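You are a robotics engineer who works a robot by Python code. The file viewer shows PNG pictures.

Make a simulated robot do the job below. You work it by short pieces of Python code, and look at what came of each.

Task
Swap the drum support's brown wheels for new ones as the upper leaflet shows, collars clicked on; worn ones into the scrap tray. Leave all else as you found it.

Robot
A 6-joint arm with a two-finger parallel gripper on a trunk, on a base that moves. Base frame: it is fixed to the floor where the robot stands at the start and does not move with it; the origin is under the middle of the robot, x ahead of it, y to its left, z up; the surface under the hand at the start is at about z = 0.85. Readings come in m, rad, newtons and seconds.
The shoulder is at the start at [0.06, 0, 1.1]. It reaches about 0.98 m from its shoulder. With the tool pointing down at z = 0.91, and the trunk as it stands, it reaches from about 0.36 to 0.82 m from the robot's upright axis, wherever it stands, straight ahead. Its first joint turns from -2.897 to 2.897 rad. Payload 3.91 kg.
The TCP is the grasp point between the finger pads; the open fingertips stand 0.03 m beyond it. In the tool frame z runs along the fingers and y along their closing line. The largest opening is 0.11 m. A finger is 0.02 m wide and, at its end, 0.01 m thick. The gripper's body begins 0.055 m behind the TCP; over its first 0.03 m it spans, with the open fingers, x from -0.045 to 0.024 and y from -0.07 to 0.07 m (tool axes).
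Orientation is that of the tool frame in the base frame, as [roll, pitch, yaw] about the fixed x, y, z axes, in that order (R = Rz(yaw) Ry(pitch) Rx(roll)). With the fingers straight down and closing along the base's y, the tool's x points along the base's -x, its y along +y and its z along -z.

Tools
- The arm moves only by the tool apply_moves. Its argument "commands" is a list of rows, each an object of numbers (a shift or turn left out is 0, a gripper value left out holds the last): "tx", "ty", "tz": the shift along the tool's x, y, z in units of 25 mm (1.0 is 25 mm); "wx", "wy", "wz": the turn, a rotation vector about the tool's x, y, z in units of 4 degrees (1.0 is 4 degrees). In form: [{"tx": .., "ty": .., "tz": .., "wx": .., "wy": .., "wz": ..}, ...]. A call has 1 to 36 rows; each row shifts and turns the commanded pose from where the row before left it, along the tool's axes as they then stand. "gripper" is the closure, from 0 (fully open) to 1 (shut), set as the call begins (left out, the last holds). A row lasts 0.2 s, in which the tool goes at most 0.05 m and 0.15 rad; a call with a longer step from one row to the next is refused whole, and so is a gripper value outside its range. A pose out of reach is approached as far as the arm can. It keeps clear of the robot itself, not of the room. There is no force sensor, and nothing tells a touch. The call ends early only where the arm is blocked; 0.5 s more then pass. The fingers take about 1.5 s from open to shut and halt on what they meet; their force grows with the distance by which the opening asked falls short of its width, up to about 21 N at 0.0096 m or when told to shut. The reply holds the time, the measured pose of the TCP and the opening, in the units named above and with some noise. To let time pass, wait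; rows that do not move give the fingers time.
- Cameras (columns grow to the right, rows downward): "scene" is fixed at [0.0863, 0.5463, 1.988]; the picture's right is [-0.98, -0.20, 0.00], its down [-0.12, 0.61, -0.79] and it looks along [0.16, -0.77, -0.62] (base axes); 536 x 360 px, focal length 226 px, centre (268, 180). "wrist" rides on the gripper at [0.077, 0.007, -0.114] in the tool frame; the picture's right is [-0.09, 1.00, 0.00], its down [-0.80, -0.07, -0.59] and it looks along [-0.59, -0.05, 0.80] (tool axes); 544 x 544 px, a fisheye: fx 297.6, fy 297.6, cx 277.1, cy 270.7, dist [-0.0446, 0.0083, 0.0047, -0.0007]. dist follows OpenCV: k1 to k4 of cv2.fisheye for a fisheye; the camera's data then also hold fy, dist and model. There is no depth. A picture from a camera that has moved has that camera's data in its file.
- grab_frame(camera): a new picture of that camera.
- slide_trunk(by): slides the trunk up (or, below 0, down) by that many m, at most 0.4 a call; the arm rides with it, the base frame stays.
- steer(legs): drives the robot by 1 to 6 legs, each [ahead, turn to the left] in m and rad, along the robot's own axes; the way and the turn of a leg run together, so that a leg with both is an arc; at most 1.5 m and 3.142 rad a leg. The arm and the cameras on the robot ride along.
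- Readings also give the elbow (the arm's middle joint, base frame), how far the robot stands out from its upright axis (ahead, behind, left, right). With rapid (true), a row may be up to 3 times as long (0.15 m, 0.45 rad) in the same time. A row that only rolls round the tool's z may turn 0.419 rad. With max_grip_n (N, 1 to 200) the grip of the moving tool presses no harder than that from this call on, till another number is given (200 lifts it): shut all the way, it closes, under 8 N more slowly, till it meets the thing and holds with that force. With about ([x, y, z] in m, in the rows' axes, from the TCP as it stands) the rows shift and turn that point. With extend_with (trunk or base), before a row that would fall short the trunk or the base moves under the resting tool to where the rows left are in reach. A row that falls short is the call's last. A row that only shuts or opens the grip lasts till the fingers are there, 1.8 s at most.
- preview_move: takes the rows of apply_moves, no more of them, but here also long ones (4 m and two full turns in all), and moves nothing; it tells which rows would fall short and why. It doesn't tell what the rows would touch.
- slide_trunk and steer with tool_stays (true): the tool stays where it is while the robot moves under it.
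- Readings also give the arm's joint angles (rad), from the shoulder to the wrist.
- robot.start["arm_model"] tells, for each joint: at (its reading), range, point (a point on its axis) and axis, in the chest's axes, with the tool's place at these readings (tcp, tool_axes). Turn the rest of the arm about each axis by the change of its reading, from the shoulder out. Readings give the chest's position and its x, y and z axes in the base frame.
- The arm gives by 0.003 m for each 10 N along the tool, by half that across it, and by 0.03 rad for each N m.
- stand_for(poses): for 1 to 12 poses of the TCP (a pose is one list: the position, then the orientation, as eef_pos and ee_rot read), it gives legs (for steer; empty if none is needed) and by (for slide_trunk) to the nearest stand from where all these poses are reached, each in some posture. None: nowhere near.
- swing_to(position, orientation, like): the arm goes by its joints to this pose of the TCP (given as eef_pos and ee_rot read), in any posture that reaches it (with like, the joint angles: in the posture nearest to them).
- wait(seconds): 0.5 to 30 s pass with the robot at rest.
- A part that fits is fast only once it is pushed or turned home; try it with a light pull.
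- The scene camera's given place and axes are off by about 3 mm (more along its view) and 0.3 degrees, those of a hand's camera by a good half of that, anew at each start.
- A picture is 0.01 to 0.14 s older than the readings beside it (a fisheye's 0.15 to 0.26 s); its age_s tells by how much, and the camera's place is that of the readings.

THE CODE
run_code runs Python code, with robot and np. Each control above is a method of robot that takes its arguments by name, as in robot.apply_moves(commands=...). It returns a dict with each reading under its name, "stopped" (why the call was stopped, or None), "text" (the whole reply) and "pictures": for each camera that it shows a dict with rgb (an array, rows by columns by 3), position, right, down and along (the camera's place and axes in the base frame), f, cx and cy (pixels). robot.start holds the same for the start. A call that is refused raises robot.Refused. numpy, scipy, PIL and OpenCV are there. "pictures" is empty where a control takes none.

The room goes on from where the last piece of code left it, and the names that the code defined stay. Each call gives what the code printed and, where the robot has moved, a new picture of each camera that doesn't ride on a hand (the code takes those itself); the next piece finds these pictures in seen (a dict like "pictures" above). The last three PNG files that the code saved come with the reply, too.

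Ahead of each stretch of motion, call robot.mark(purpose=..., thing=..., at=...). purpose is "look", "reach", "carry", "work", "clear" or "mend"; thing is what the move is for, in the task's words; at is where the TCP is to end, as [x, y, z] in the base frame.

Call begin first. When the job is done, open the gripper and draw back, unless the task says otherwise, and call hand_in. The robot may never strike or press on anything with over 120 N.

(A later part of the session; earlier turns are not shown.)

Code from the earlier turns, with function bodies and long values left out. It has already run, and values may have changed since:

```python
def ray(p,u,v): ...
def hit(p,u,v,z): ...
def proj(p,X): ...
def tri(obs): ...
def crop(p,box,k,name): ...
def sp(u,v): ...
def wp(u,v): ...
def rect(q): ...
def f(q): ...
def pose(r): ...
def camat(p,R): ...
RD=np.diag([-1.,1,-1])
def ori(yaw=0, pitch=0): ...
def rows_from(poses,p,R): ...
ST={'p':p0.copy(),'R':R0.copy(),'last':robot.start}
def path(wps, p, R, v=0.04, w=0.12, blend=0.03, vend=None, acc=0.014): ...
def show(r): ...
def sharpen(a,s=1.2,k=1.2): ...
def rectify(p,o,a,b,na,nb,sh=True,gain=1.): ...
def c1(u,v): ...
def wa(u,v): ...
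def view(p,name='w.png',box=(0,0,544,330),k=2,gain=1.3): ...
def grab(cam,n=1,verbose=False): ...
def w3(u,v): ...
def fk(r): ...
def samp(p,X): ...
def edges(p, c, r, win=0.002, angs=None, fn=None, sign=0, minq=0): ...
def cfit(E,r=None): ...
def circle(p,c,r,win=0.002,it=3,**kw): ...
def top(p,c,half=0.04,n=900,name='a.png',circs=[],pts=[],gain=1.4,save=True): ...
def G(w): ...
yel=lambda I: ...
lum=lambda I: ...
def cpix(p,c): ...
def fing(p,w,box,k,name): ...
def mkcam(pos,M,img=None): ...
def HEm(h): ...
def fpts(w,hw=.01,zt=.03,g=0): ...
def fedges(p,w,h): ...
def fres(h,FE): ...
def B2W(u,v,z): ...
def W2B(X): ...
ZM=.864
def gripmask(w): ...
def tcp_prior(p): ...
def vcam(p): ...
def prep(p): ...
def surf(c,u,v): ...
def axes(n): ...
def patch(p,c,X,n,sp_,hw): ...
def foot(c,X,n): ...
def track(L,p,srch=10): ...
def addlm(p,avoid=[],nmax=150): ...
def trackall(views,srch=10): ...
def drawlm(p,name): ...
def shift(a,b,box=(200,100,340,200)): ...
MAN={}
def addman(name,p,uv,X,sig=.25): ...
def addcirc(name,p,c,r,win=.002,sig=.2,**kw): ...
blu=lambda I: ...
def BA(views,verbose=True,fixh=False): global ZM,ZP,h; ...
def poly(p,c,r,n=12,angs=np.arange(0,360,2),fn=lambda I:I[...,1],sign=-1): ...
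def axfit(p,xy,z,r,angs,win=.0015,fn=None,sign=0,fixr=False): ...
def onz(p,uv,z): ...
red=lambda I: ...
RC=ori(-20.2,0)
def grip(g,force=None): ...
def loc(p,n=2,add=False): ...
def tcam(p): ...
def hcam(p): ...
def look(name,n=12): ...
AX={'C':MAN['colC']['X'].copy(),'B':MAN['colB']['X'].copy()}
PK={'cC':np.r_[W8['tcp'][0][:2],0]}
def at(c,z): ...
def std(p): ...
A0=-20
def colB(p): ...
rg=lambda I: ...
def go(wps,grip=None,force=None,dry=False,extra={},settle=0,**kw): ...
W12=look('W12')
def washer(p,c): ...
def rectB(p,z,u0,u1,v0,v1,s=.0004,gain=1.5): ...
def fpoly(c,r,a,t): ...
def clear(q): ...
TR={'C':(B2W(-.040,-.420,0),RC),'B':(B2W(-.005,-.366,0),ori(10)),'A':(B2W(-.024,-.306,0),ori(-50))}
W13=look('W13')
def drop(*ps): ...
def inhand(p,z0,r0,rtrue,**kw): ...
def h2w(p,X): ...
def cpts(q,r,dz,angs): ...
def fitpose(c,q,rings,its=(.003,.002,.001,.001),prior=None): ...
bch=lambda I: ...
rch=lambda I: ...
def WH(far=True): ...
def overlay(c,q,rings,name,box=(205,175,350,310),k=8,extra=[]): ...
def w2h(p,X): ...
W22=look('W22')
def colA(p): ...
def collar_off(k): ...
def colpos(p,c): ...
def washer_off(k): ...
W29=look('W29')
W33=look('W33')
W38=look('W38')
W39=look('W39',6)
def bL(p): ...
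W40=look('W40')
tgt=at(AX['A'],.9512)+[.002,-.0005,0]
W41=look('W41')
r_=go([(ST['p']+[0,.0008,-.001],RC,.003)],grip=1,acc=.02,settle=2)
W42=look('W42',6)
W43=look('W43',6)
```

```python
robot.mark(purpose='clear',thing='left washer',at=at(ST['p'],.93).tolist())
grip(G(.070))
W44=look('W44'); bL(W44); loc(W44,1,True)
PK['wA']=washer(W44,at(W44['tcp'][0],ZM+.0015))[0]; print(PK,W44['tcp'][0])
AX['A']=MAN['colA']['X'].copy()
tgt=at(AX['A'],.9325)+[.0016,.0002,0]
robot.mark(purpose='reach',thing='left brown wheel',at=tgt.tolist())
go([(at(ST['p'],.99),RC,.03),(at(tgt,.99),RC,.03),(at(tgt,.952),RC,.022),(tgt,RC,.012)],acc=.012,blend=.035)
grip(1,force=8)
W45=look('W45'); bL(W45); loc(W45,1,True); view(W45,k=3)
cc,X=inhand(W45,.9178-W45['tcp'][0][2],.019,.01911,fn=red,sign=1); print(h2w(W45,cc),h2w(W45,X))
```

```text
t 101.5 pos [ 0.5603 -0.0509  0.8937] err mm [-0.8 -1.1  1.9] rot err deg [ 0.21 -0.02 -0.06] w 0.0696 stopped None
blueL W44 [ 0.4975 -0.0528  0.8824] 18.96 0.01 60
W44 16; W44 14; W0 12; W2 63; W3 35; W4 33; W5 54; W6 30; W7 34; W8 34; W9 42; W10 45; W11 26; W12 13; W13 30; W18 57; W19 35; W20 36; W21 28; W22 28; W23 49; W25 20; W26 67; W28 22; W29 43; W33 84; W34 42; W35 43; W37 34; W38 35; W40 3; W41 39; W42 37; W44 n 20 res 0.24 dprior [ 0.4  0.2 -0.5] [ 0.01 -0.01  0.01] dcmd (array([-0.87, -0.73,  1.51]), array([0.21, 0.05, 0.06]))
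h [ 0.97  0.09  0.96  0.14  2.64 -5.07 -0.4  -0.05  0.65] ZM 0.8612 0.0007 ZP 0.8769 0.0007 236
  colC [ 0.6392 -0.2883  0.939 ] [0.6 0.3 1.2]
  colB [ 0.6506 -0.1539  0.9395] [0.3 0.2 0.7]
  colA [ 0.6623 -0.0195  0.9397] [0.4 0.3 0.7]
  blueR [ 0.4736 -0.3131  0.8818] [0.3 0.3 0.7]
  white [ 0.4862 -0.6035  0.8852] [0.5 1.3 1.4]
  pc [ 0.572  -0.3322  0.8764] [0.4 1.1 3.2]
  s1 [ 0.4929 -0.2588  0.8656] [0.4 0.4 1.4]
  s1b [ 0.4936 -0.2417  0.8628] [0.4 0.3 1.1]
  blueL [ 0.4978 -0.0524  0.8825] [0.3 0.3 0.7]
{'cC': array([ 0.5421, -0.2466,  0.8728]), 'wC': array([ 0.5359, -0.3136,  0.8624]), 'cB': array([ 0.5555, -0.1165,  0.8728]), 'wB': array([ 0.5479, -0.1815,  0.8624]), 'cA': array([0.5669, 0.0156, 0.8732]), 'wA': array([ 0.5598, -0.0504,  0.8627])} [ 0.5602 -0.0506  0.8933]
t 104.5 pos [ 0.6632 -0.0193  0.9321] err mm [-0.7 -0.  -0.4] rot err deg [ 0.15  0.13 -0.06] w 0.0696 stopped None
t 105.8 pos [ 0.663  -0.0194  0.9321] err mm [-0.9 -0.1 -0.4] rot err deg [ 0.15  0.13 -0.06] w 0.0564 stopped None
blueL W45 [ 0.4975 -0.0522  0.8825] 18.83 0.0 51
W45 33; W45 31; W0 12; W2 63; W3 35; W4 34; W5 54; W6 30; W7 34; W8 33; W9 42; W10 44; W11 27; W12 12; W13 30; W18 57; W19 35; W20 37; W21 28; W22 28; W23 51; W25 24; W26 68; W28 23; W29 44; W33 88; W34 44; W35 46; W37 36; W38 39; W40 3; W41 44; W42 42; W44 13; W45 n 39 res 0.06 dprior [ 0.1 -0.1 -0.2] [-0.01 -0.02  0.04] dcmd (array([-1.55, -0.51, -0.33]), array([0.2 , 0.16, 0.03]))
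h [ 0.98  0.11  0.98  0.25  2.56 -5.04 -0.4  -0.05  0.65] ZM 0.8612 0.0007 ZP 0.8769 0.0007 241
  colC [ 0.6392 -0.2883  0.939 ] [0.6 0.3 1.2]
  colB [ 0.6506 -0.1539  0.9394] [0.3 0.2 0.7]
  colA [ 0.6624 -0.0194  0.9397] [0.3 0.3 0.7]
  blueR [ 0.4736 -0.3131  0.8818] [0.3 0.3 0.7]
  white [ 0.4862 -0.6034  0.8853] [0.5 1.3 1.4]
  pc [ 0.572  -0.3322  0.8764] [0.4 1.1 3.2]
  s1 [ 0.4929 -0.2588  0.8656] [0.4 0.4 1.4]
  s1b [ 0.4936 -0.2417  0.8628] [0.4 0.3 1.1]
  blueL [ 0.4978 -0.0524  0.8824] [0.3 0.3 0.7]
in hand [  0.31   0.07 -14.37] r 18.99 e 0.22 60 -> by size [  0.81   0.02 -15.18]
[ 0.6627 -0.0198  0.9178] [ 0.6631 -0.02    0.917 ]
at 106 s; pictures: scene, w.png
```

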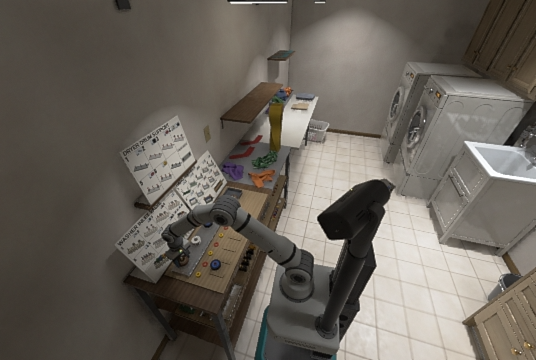

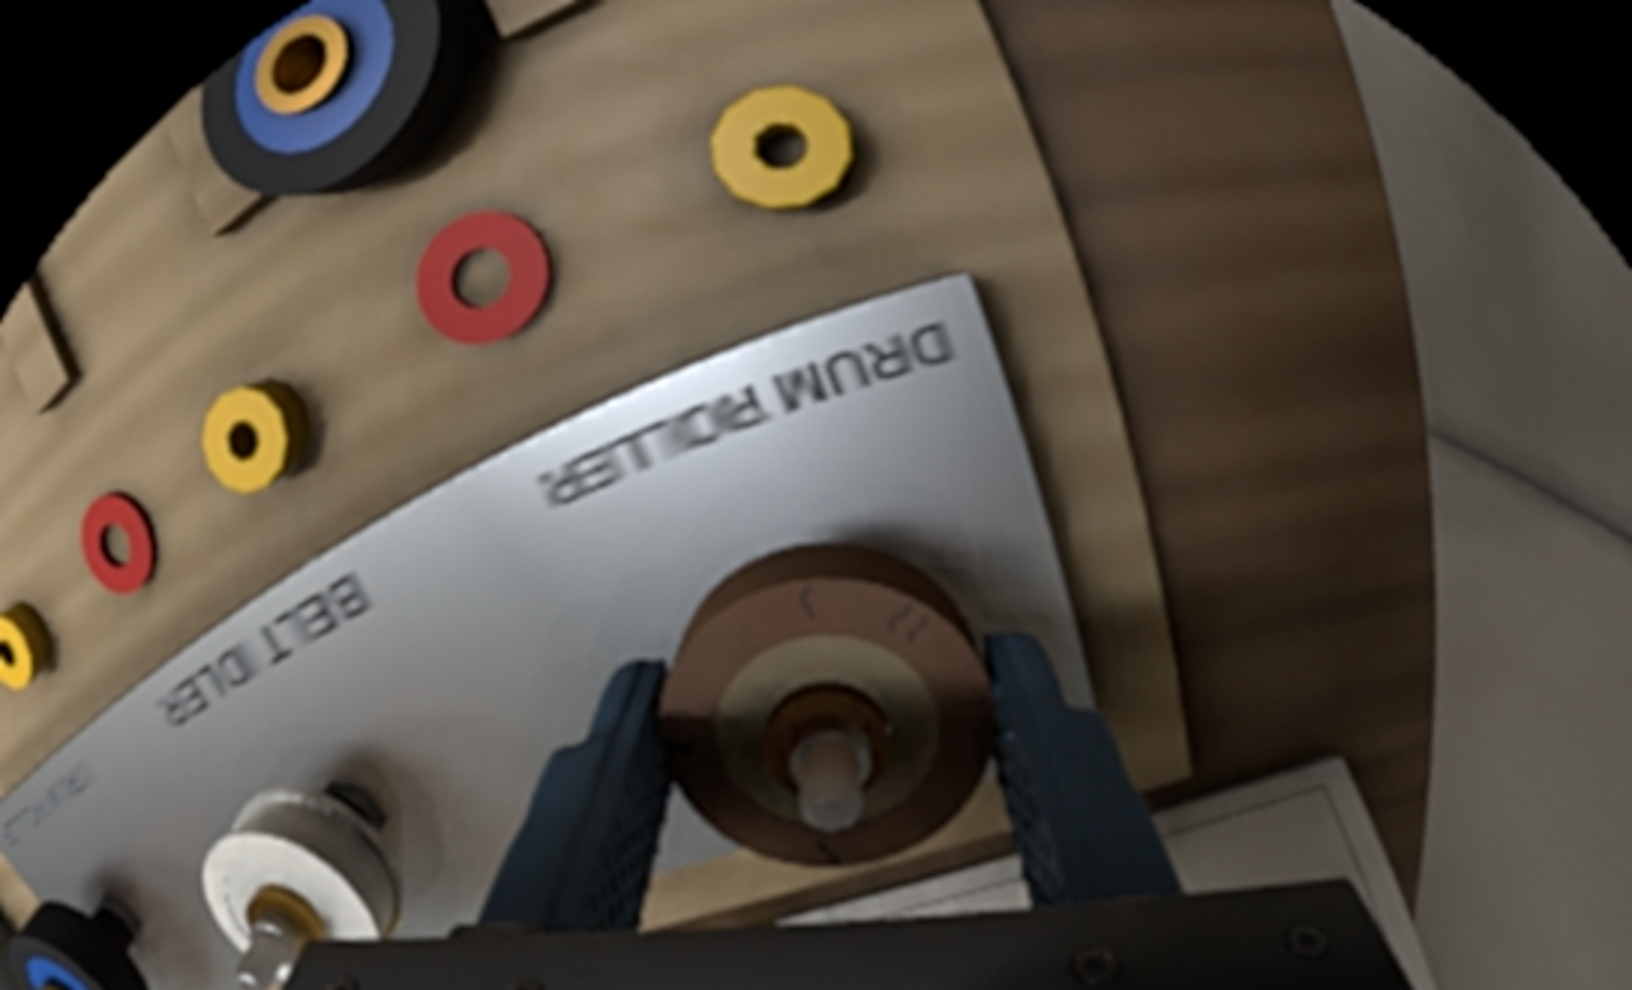

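```python
c,Rt=TR['A']; tgt=at(c,.9016)+[0,-.001,0]
wps=[(at(ST['p'],.985),RC,.012),(at(ST['p'],1.015),RC,.025),(B2W(-.018,-.16,1.008),ori(-40),.045),(at(tgt,.99),Rt,.04),(at(tgt,.916),Rt,.022),(tgt,Rt,.008)]
go(wps,acc=.012,blend=.028,dry=True)
robot.mark(purpose='carry',thing='left brown wheel to the scrap tray',at=tgt.tolist())
go(wps,acc=.012,blend=.028)
W46=look('W46',6); drop(W46); view(W46,k=3,gain=1.6)
```

```text
24 every row is in reach
t 110.9 pos [ 0.5996 -0.4584  0.9002] err mm [-0.8 -0.3 -1.4] rot err deg [0.2  0.29 0.46] w 0.0564 stopped None
at 111 s; pictures: scene, w.png
```

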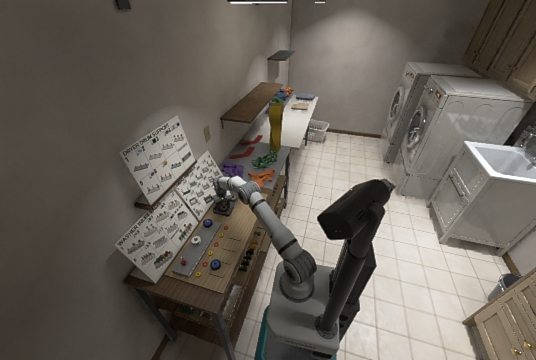

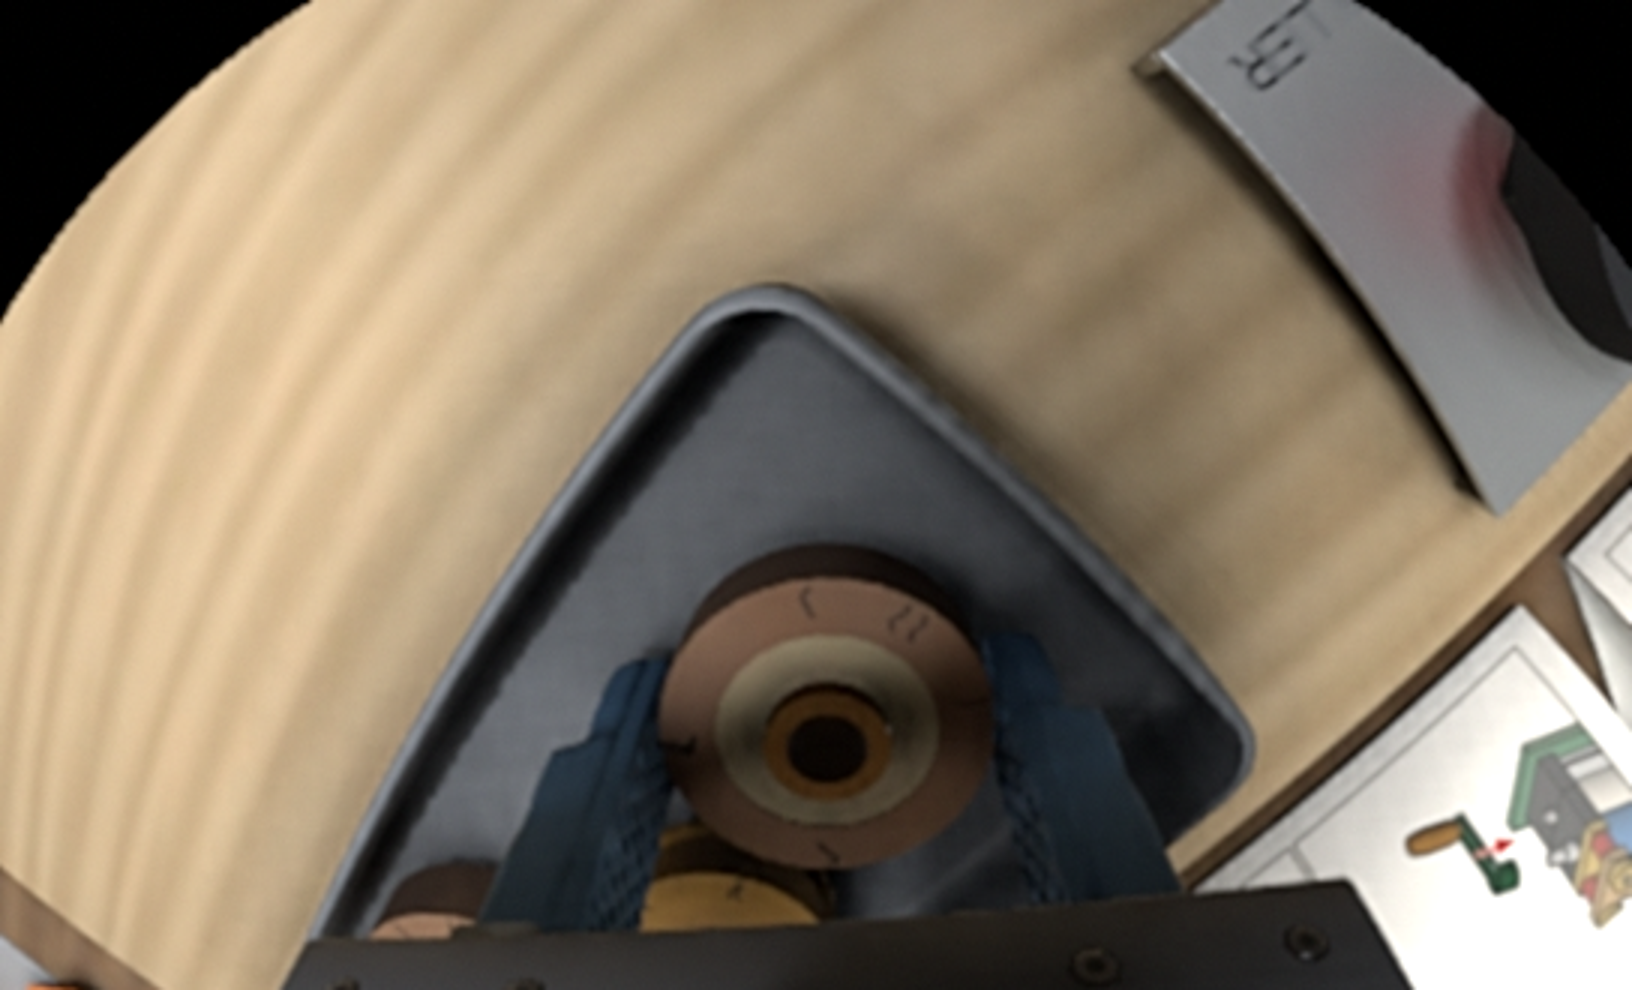

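```python
robot.mark(purpose='clear',thing='left brown wheel',at=at(ST['p'],.95).tolist())
grip(G(.069),force=200)
W47=look('W47',6); drop(W47); view(W47,'a.png')
tgt=at(MAN['blueL']['X'],.8998)+[.001,.0004,0]
robot.mark(purpose='reach',thing='new blue wheel',at=tgt.tolist())
go([(at(ST['p'],.972),ST['R'],.025),(at(tgt,.965),RC,.045),(at(tgt,.917),RC,.022),(tgt,RC,.01)],acc=.012,blend=.028)
W48=look('W48'); drop(W48); view(W48,k=3)
q,e=fitpose(hcam(W48),[0,0,-.018,0,0],WH()); print(q[:3]*1000,np.degrees(q[3:]),e)
```

```text
t 111.7 pos [ 0.5997 -0.4584  0.9002] err mm [-0.7 -0.3 -1.4] rot err deg [ 0.17  0.33 -0.05] w 0.0694 stopped None
t 115.9 pos [ 0.4976 -0.0535  0.9006] err mm [-1.2 -1.5  0.8] rot err deg [-0.05  0.14  0.11] w 0.0694 stopped None
[  0.7155   0.2665 -19.8523] [0.3147 0.1563] 0.05791081040952377
at 116 s; pictures: scene, a.png, w.png
```

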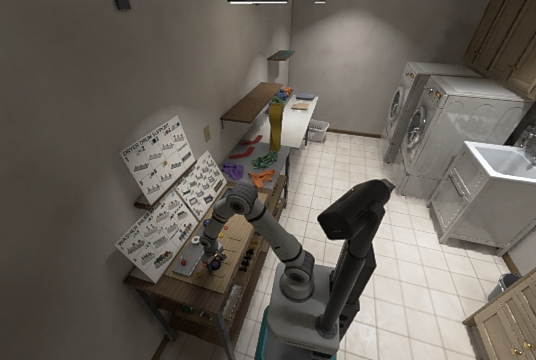

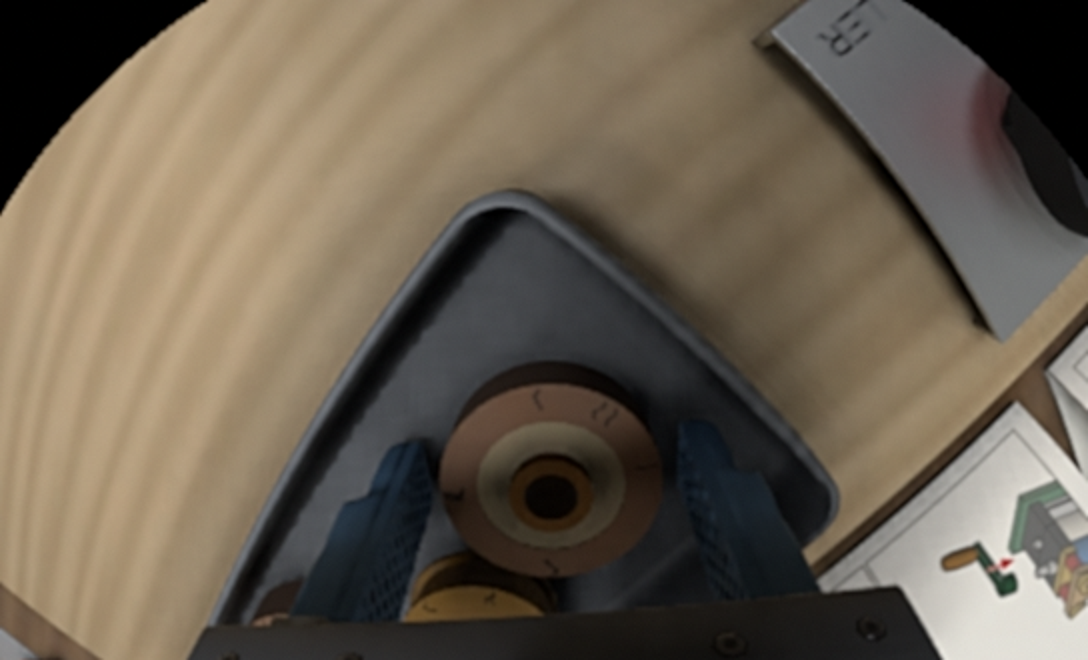

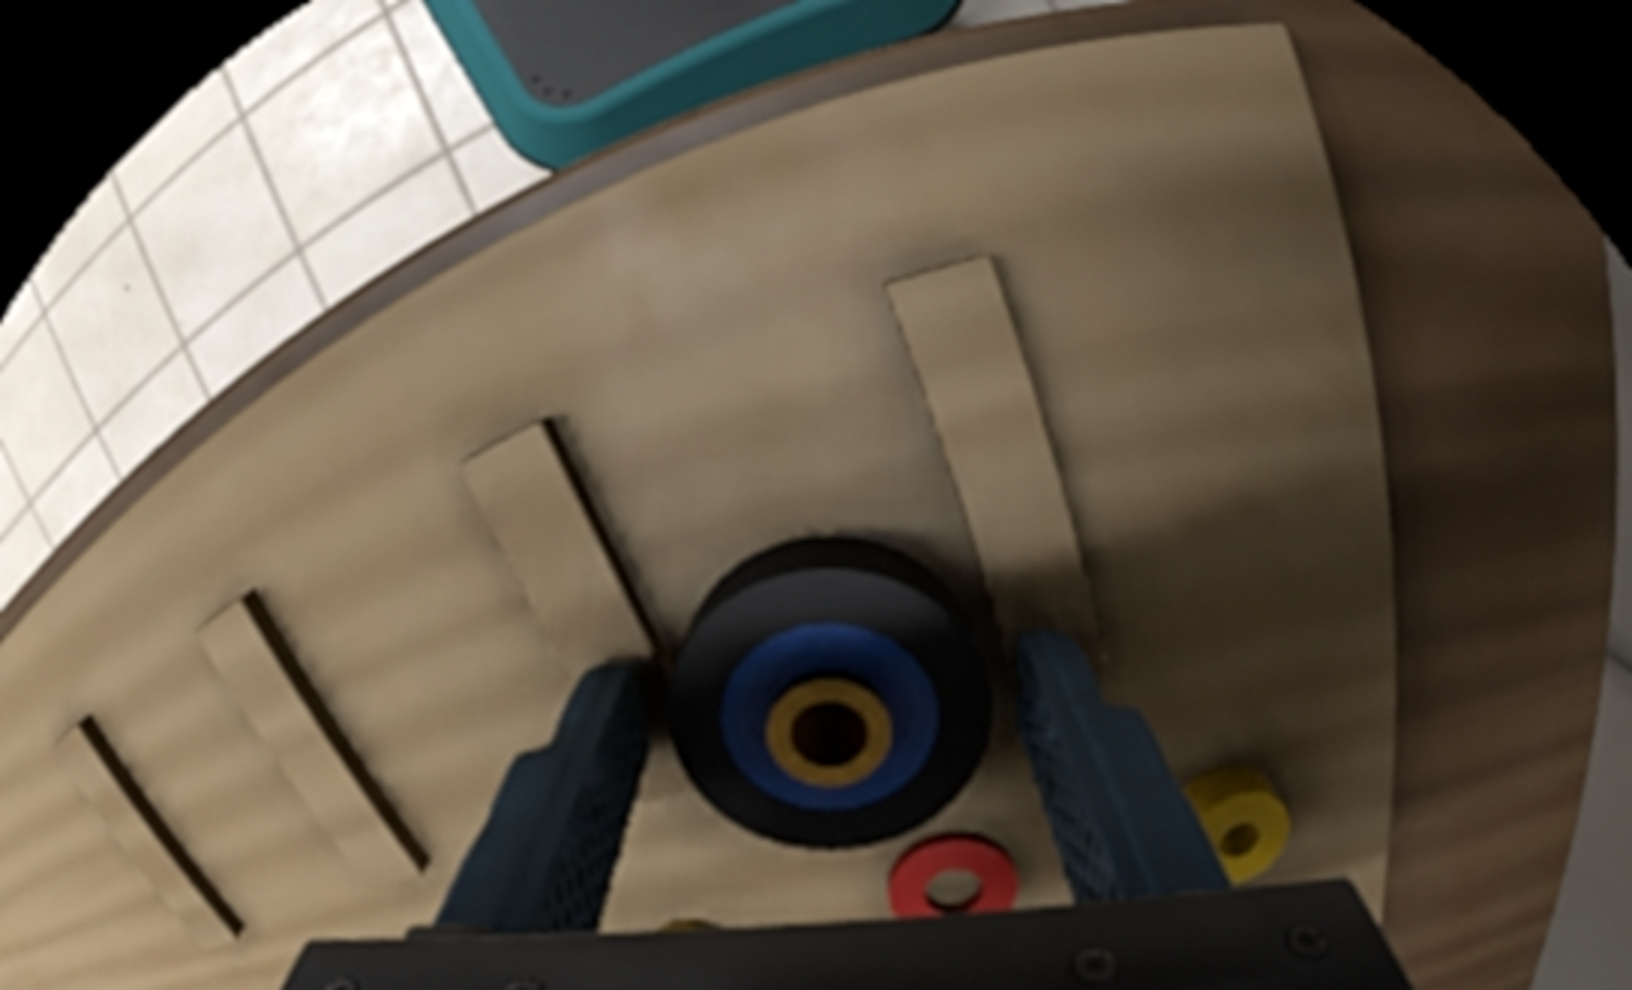

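```python
r_=grip(1,force=8); assert .054<r_['gripper_width']<.059
W49=look('W49'); drop(W49)
q,e=fitpose(hcam(W49),[.0007,0,-.018,0,0],WH()); print(q[:3]*1000,np.degrees(q[3:]),e)
assert e<.2
AX['A']=MAN['colA']['X'].copy()
off=RC@RD@np.r_[q[:2],0]
tgt=at(AX['A'],.931+.022-q[2])-off+[.0014,.0003,0]; print(tgt)
robot.mark(purpose='carry',thing='new blue wheel to the left axle',at=at(tgt,.9355).tolist())
go([(at(ST['p'],.95),RC,.025),(at(tgt,1.008)+[-.06,-.012,0],RC,.035),(at(tgt,1.008),RC,.025),(at(tgt,.988),RC,.012),(tgt,RC,.006)],acc=.012,blend=.02,settle=2)
W50=look('W50'); loc(W50,1)
q,e=fitpose(hcam(W50),q,WH()); Xb=h2w(W50,cpts(q,0,-.022,[0])[0][0]); print(q[:3]*1000,np.degrees(q[3:]),e,h2w(W50,q[:3]),Xb,MAN['colA']['X'])
overlay(hcam(W50),q,WH()+[(.0064,.004)],'a.png',box=(205,160,350,300)); view(W50)
```

```text
t 117.2 pos [ 0.4972 -0.052   0.9016] err mm [-1.6  0.   1.8] rot err deg [-0.05  0.14  0.11] w 0.0568 stopped None
[  0.3752  -0.0121 -18.8483] [0.247  0.2183] 0.05305515212638851
[ 0.6634 -0.019   0.9718]
t 120.7 pos [ 0.6626 -0.0189  0.9721] err mm [-0.8  0.1  0.3] rot err deg [-0.15  0.18  0.11] w 0.0568 stopped None
W50 51; W50 50; W50 n 50 res 0.08 dprior [-0.  -0.3  0.3] [-0.   -0.01 -0.06] dcmd (array([-1.19, -0.22,  0.93]), array([-0.1 ,  0.1 ,  0.07]))
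h [ 1.01  0.12  0.97  0.35  2.39 -5.01 -0.4  -0.06  0.65] ZM 0.8611 0.0007 ZP 0.8769 0.0007 245
  colC [ 0.6392 -0.2883  0.939 ] [0.6 0.3 1.2]
  colB [ 0.6506 -0.1539  0.9394] [0.3 0.2 0.7]
  colA [ 0.6624 -0.0194  0.9397] [0.3 0.3 0.7]
  blueR [ 0.4736 -0.3131  0.8818] [0.3 0.3 0.7]
  white [ 0.4862 -0.6034  0.8854] [0.5 1.3 1.4]
  pc [ 0.572  -0.3322  0.8764] [0.4 1.1 3.2]
  s1 [ 0.4929 -0.2588  0.8656] [0.4 0.4 1.4]
  s1b [ 0.4936 -0.2417  0.8628] [0.4 0.3 1.1]
  blueL [ 0.4978 -0.0524  0.8824] [0.3 0.2 0.7]
[  0.4056  -0.0574 -18.8987] [0.2466 0.2287] 0.09647563371420129 [ 0.6625 -0.0194  0.9539] [ 0.6625 -0.0194  0.9319] [ 0.6624 -0.0194  0.9397]
at 121 s; pictures: scene, a.png, w.png
```

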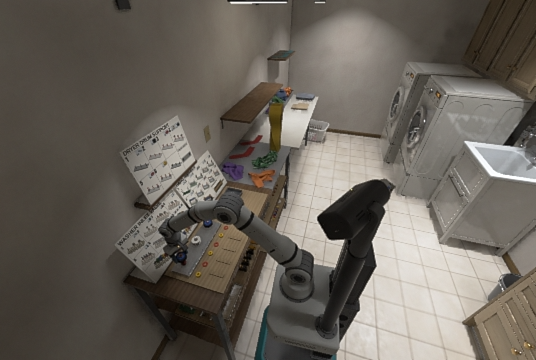

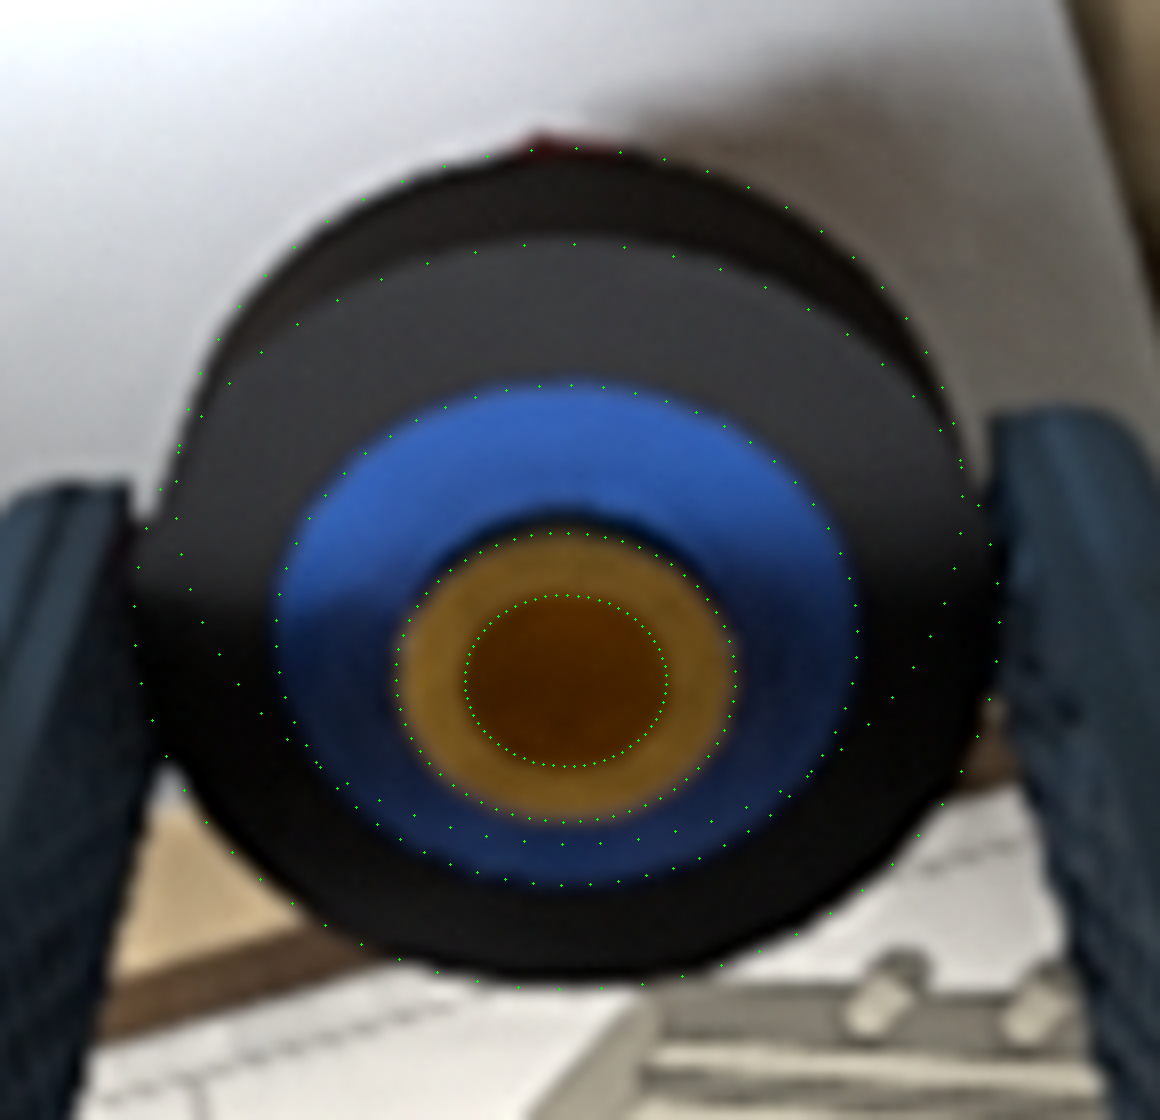

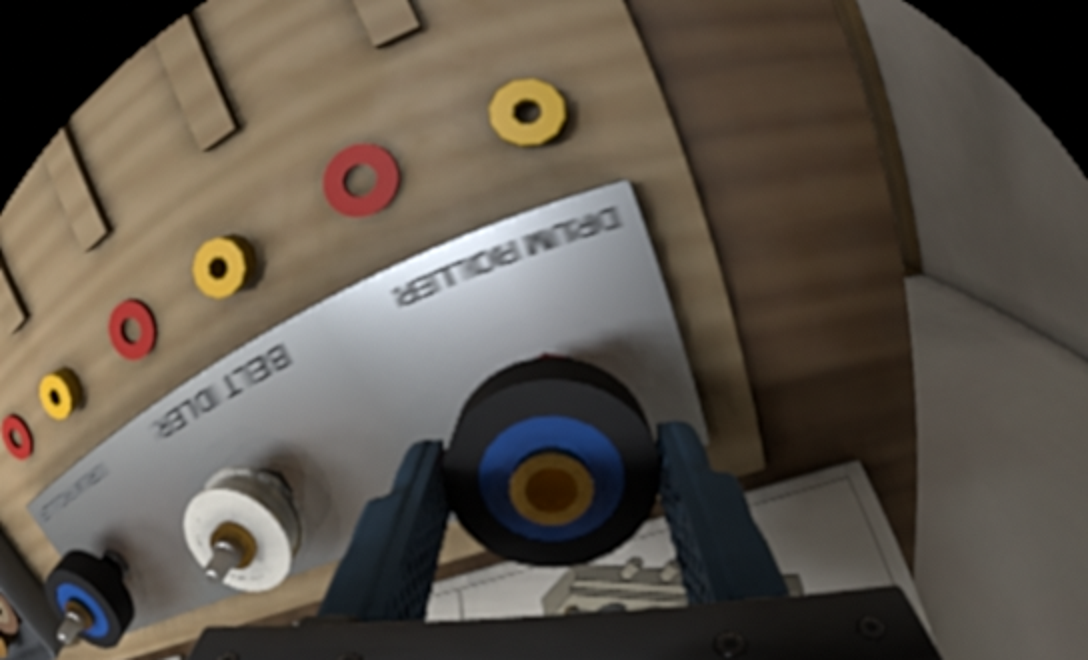

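```python
xy=ST['p'][:2]+[.0001,0]; z=ST['p'][2]-.036
robot.mark(purpose='work',thing='new blue wheel onto the left axle',at=at(xy,z).tolist())
go([(at(xy,z+.022),RC,.005),(at(xy,z+.006),RC,.009),(at(xy,z),RC,.006)],grip=1,force=5,acc=.006,blend=.001)
W51=look('W51'); W51['sp']=.0016; loc(W51,1)
q,e=fitpose(hcam(W51),q,WH()); print(q[:3]*1000,np.degrees(q[3:]),e,h2w(W51,q[:3]))
overlay(hcam(W51),q,WH()+[(.0064,.004)],'a.png',box=(205,160,350,300))
```

```text
t 122.4 pos [ 0.6631 -0.0197  0.9363] err mm [-0.4 -0.7  0.5] rot err deg [-0.11  0.29  0.11] w 0.0569 stopped None
W51 39; W51 38; W51 n 38 res 0.09 dprior [ 0.1 -0.   1.7] [ 0.   -0.   -0.05] dcmd (array([-0.77, -0.24,  2.35]), array([-0.08,  0.24,  0.08]))
h [ 1.    0.14  0.98  0.44  2.4  -4.99 -0.4  -0.06  0.65] ZM 0.8611 0.0007 ZP 0.8769 0.0007 245
  colC [ 0.6392 -0.2883  0.939 ] [0.6 0.3 1.2]
  colB [ 0.6506 -0.1539  0.9394] [0.3 0.2 0.7]
  colA [ 0.6624 -0.0194  0.9396] [0.3 0.3 0.7]
  blueR [ 0.4736 -0.3131  0.8818] [0.3 0.3 0.7]
  white [ 0.4862 -0.6034  0.8854] [0.5 1.3 1.4]
  pc [ 0.572  -0.3322  0.8764] [0.4 1.1 3.2]
  s1 [ 0.4929 -0.2588  0.8656] [0.4 0.4 1.4]
  s1b [ 0.4936 -0.2417  0.8628] [0.4 0.3 1.1]
  blueL [ 0.4978 -0.0524  0.8823] [0.3 0.2 0.7]
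[ -0.1676  -0.0425 -18.0128] [ 0.2629 -2.2908] 0.09402517760205564 [ 0.6625 -0.0192  0.9202]
at 122 s; pictures: scene, a.png
```

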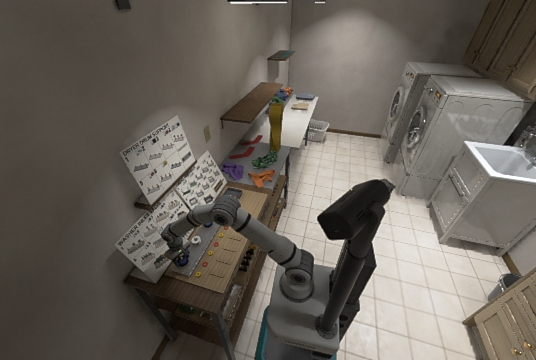

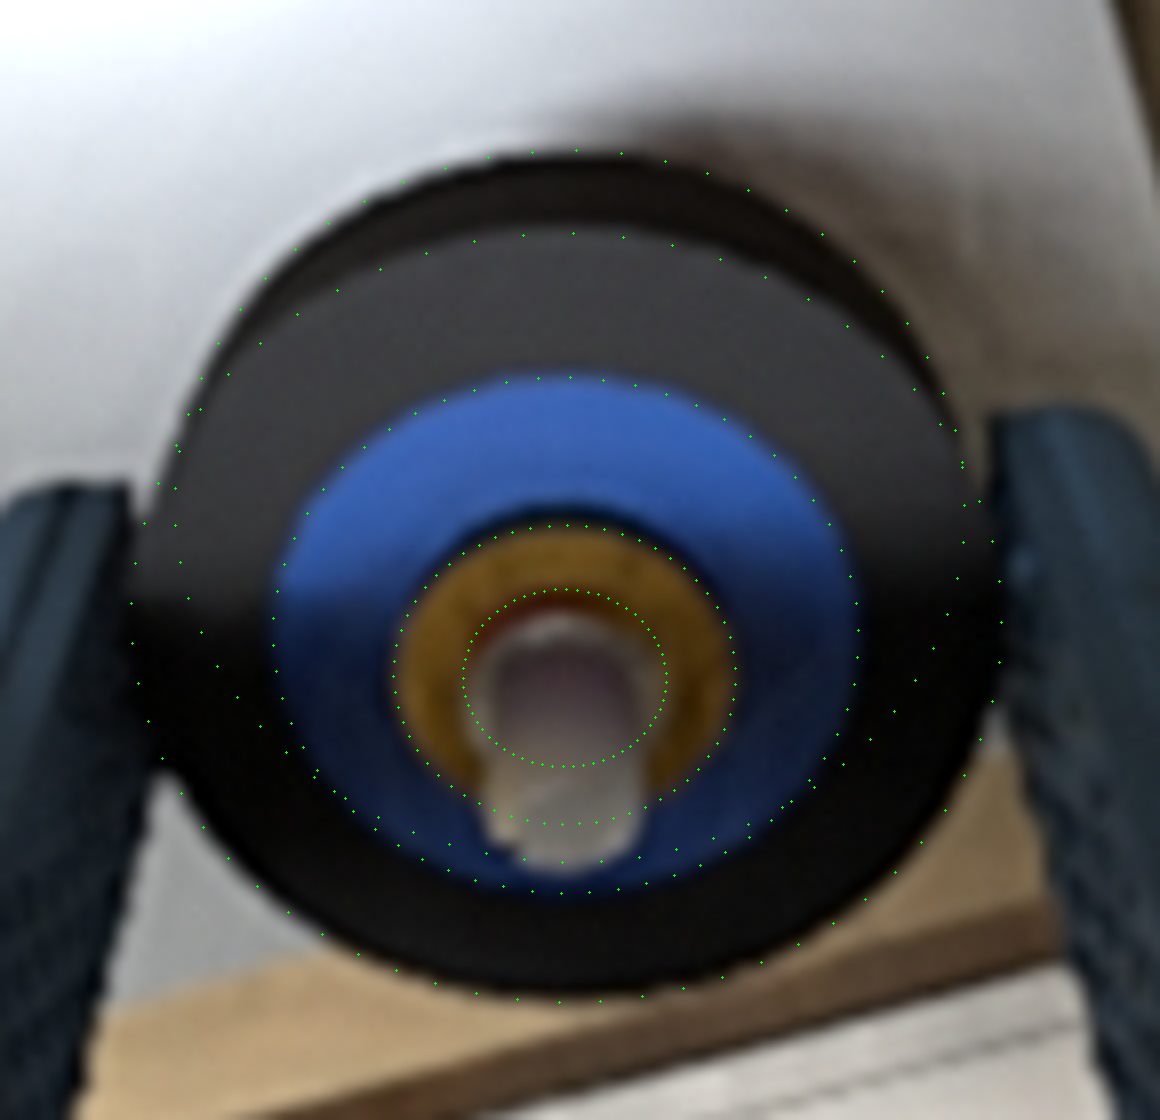

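```python
robot.mark(purpose='clear',thing='new blue wheel',at=at(ST['p'],.99).tolist())
grip(G(.065),force=200)
W52=look('W52'); loc(W52,1)
q,e=fitpose(hcam(W52),q,WH()); print(q[:3]*1000,np.degrees(q[3:]),e,h2w(W52,q[:3]))
overlay(hcam(W52),q,WH()+[(.0064,.004)],'a.png',box=(205,160,350,300))
```

```text
t 123.2 pos [ 0.6611 -0.0184  0.9365] err mm [-2.4  0.6  0.7] rot err deg [-0.11  0.29  0.11] w 0.065 stopped None
W52 37; W52 36; W52 n 36 res 0.07 dprior [ 0.3 -0.6 -0.2] [-0.   -0.02 -0.03] dcmd (array([-1.57, -0.43,  0.05]), array([-0.06,  0.25,  0.1 ]))
h [ 1.01  0.13  0.99  0.41  2.39 -5.06 -0.4  -0.06  0.65] ZM 0.861 0.0007 ZP 0.8769 0.0007 245
  colC [ 0.6392 -0.2883  0.9389] [0.6 0.3 1.2]
  colB [ 0.6506 -0.1538  0.9394] [0.3 0.2 0.7]
  colA [ 0.6624 -0.0193  0.9396] [0.3 0.3 0.7]
  blueR [ 0.4736 -0.3131  0.8818] [0.3 0.3 0.7]
  white [ 0.4862 -0.6034  0.8854] [0.5 1.3 1.4]
  pc [ 0.572  -0.3322  0.8764] [0.4 1.1 3.2]
  s1 [ 0.4929 -0.2589  0.8656] [0.4 0.4 1.4]
  s1b [ 0.4936 -0.2417  0.8628] [0.4 0.3 1.1]
  blueL [ 0.4978 -0.0524  0.8823] [0.3 0.2 0.7]
[  1.3018   0.4565 -18.2187] [ 0.2105 -0.0035] 0.09651356385474014 [ 0.6632 -0.0195  0.9177]
at 123 s; pictures: scene, a.png
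```

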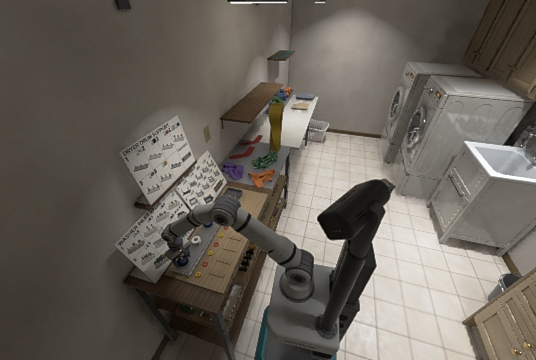

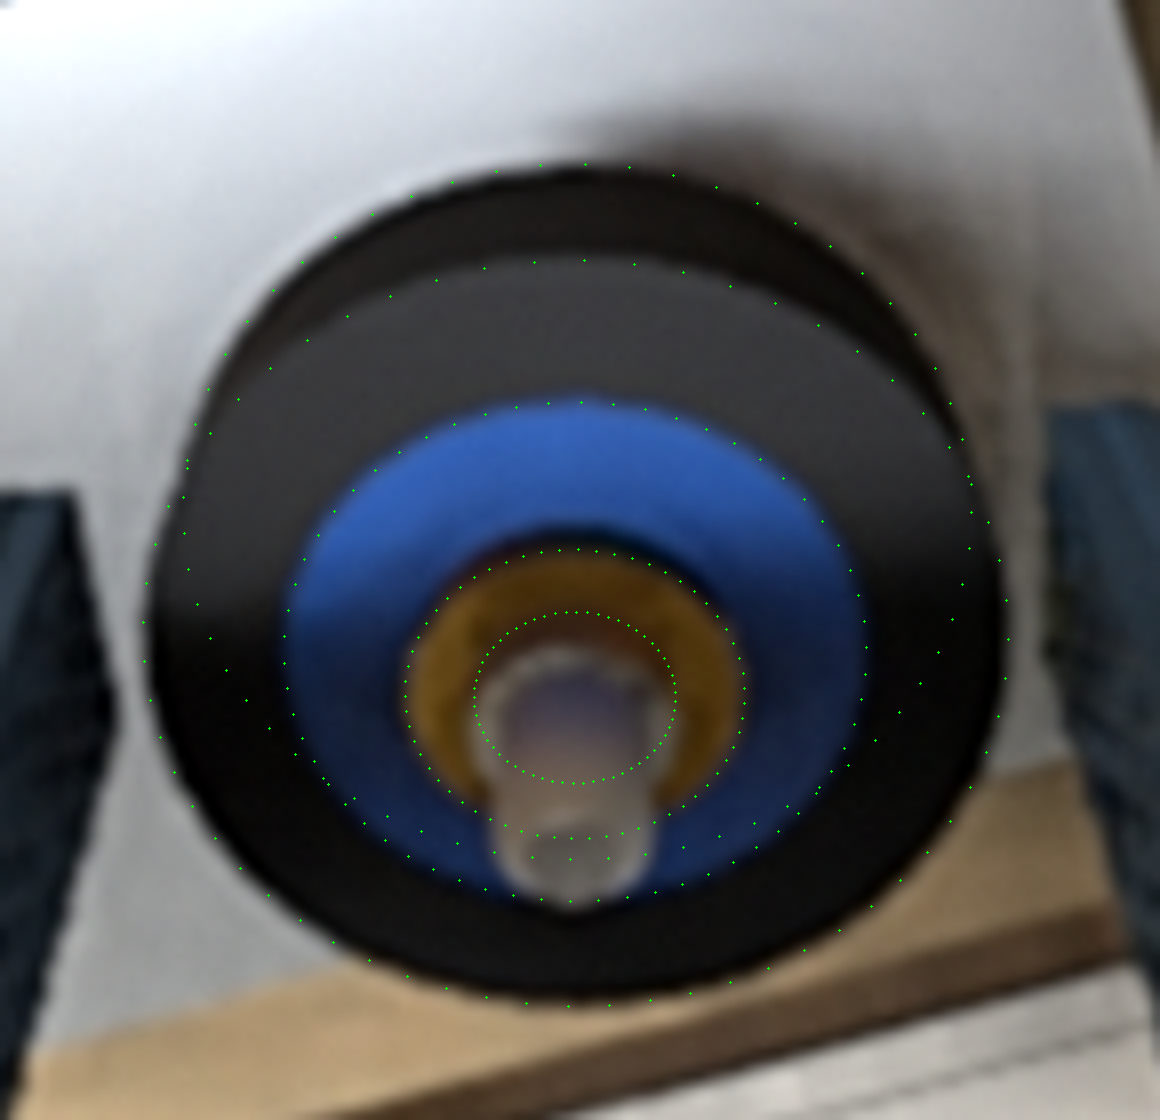

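```python
def wpos(k,p):
    cm=vcam(p); c,r,e,E=circle(cm,at(PK[k],.864),.0066,.0015,fn=rg,sign=1); c2,r2,e2,E=circle(cm,at(PK[k],.863),.0152,.0015,fn=rg,sign=-1); return c,round(r*1000,2),c2,round(r2*1000,2)
for k,p in (('wA',W52),('wA',W45),('wB',W29),('wB',W33),('wC',W22),('wC',W13)): print(k,p['name'],wpos(k,p))
tgt=at(wpos('wA',W52)[2],.8906)+[.001,.0005,0]
robot.mark(purpose='reach',thing='left washer',at=tgt.tolist())
go([(at(ST['p'],.972),RC,.02),(at(ST['p'],1.0),RC,.025),(at(tgt,.98),RC,.03),(at(tgt,.905),RC,.028),(tgt,RC,.007)],acc=.012,blend=.028)
W53=look('W53'); W53['sp']=.0016; loc(W53,1); view(W53)
def wfit(p,q0,its=(.002,.001,.001)):
    return fitpose(hcam(p),q0,[(.0151,0,np.r_[-70:70:4],rg,-1),(.0151,-.003,np.r_[110:250:4],rg,-1),(.0066,0,np.r_[90:270:6],rg,1),(.0066,-.003,np.r_[-70:70:6],rg,1)],its=its)
print(circle(hcam(W53),(0,0,-.0285),.0152,.002,fn=rg,sign=-1)[:3],circle(hcam(W44),(0,0,-.0285),.0152,.002,fn=rg,sign=-1)[:3],circle(hcam(W12),(0,0,-.0285),.0152,.002,fn=rg,sign=-1)[:3],W53['prior'][0])
```

```text
wA W52 (array([ 0.5595, -0.0497,  0.864 ]), np.float64(6.27), array([ 0.5593, -0.0501,  0.863 ]), np.float64(15.19))
wA W45 (array([ 0.5595, -0.0496,  0.864 ]), np.float64(6.28), array([ 0.5593, -0.0501,  0.863 ]), np.float64(15.22))
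wB W29 (array([ 0.5479, -0.1811,  0.864 ]), np.float64(6.36), array([ 0.5476, -0.1815,  0.863 ]), np.float64(15.15))
wB W33 (array([ 0.5479, -0.1812,  0.864 ]), np.float64(6.37), array([ 0.5476, -0.1814,  0.863 ]), np.float64(14.97))
wC W22 (array([ 0.5359, -0.3131,  0.864 ]), np.float64(6.41), array([ 0.5357, -0.3136,  0.863 ]), np.float64(15.09))
wC W13 (array([ 0.536 , -0.3132,  0.864 ]), np.float64(6.38), array([ 0.5357, -0.3136,  0.863 ]), np.float64(15.07))
t 126.3 pos [ 0.5593 -0.0499  0.8924] err mm [-1.  -0.3  1.8] rot err deg [-0.01  0.25  0.11] w 0.065 stopped None
W53 30; W53 25; W53 n 25 res 0.22 dprior [ 0.3 -0.   0.7] [ 0.    0.01 -0.04] dcmd (array([-1.01, -0.44,  2.54]), array([-0.05,  0.21,  0.09]))
h [ 0.99  0.11  1.    0.34  2.47 -5.09 -0.4  -0.04  0.65] ZM 0.861 0.0007 ZP 0.8768 0.0007 258
  colC [ 0.6392 -0.2883  0.9389] [0.6 0.3 1.2]
  colB [ 0.6506 -0.1538  0.9394] [0.3 0.2 0.7]
  colA [ 0.6624 -0.0193  0.9396] [0.3 0.3 0.7]
  blueR [ 0.4736 -0.3131  0.8818] [0.3 0.3 0.7]
  white [ 0.4862 -0.6035  0.8853] [0.5 1.3 1.4]
  pc [ 0.572  -0.3323  0.8763] [0.4 1.1 3.2]
  s1 [ 0.4929 -0.2589  0.8655] [0.4 0.4 1.4]
  s1b [ 0.4936 -0.2417  0.8627] [0.3 0.3 1.1]
  blueL [ 0.4977 -0.0524  0.8823] [0.3 0.2 0.7]
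(array([-0.0003, -0.0001, -0.0285]), np.float64(0.014959467472126026), np.float64(0.10770909126943742)) (array([-0.0015, -0.    , -0.0285]), np.float64(0.014986110651691812), np.float64(0.10331161165678862)) (array([ 0.0001, -0.0003, -0.0285]), np.float64(0.015115148112208812), np.float64(0.18830198952171986)) [ 0.559  -0.05    0.8924]
at 126 s; pictures: scene, w.png
```

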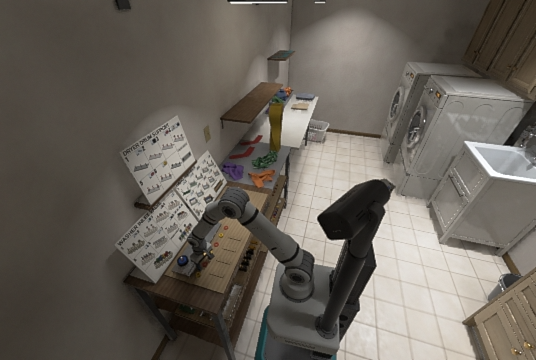

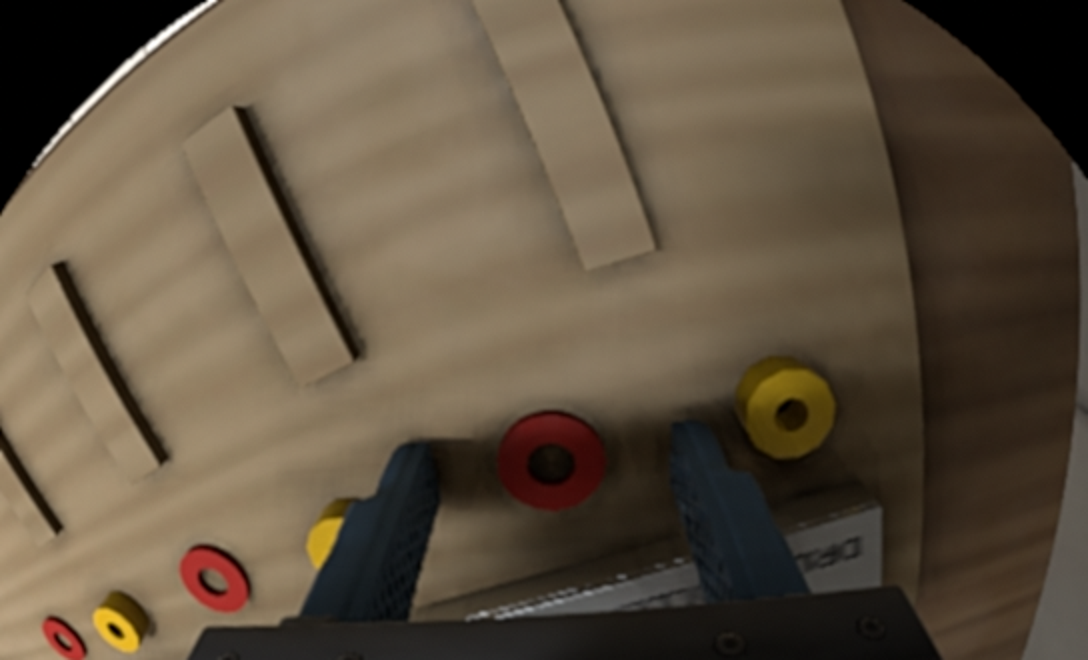

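```python
r_=grip(1); print(r_['gripper_width'])
W54=look('W54'); loc(W54,1); print(W54['tcp'][0])
WR=[(.0151,0,np.r_[-70:70:4],rg,-1),(.0151,-.003,np.r_[110:250:4],rg,-1),(.0065,0,np.r_[90:270:6],rg,1),(.0065,-.003,np.r_[-70:70:6],rg,1)]
q,e=wfit(W54,[0,0,-.028,0,0]); print(q[:3]*1000,np.degrees(q[3:]),e,h2w(W54,q[:3]))
overlay(hcam(W54),q,WR,'a.png',box=(225,190,330,275),k=10)
```

```text
t 127.3 pos [ 0.559 -0.05   0.891] err mm [-1.3 -0.4  0.4] rot err deg [-0.02  0.01 -0.  ] w 0.0285 stopped None
0.0285
W54 29; W54 27; W54 n 27 res 0.11 dprior [-0.2 -0.3 -0.1] [0.02 0.01 0.02] dcmd (array([-1.71, -0.52,  0.93]), array([0.  , 0.02, 0.06]))
h [ 0.99  0.12  0.97  0.37  2.5  -5.05 -0.4  -0.06  0.65] ZM 0.8611 0.0007 ZP 0.8769 0.0007 259
  colC [ 0.6392 -0.2883  0.9389] [0.6 0.3 1.2]
  colB [ 0.6506 -0.1538  0.9394] [0.3 0.2 0.7]
  colA [ 0.6624 -0.0193  0.9396] [0.3 0.2 0.7]
  blueR [ 0.4736 -0.3131  0.8818] [0.3 0.3 0.7]
  white [ 0.4862 -0.6034  0.8853] [0.5 1.3 1.4]
  pc [ 0.572  -0.3322  0.8764] [0.4 1.1 3.2]
  s1 [ 0.4929 -0.2588  0.8656] [0.4 0.4 1.4]
  s1b [ 0.4936 -0.2417  0.8628] [0.3 0.3 1.1]
  blueL [ 0.4977 -0.0523  0.8823] [0.3 0.2 0.7]
[ 0.5586 -0.0501  0.8915]
[  3.5669  -0.0469 -30.5722] [3.3146 1.4238] 0.1929828117698683 [ 0.5619 -0.0514  0.861 ]
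at 127 s; pictures: scene, a.png
```

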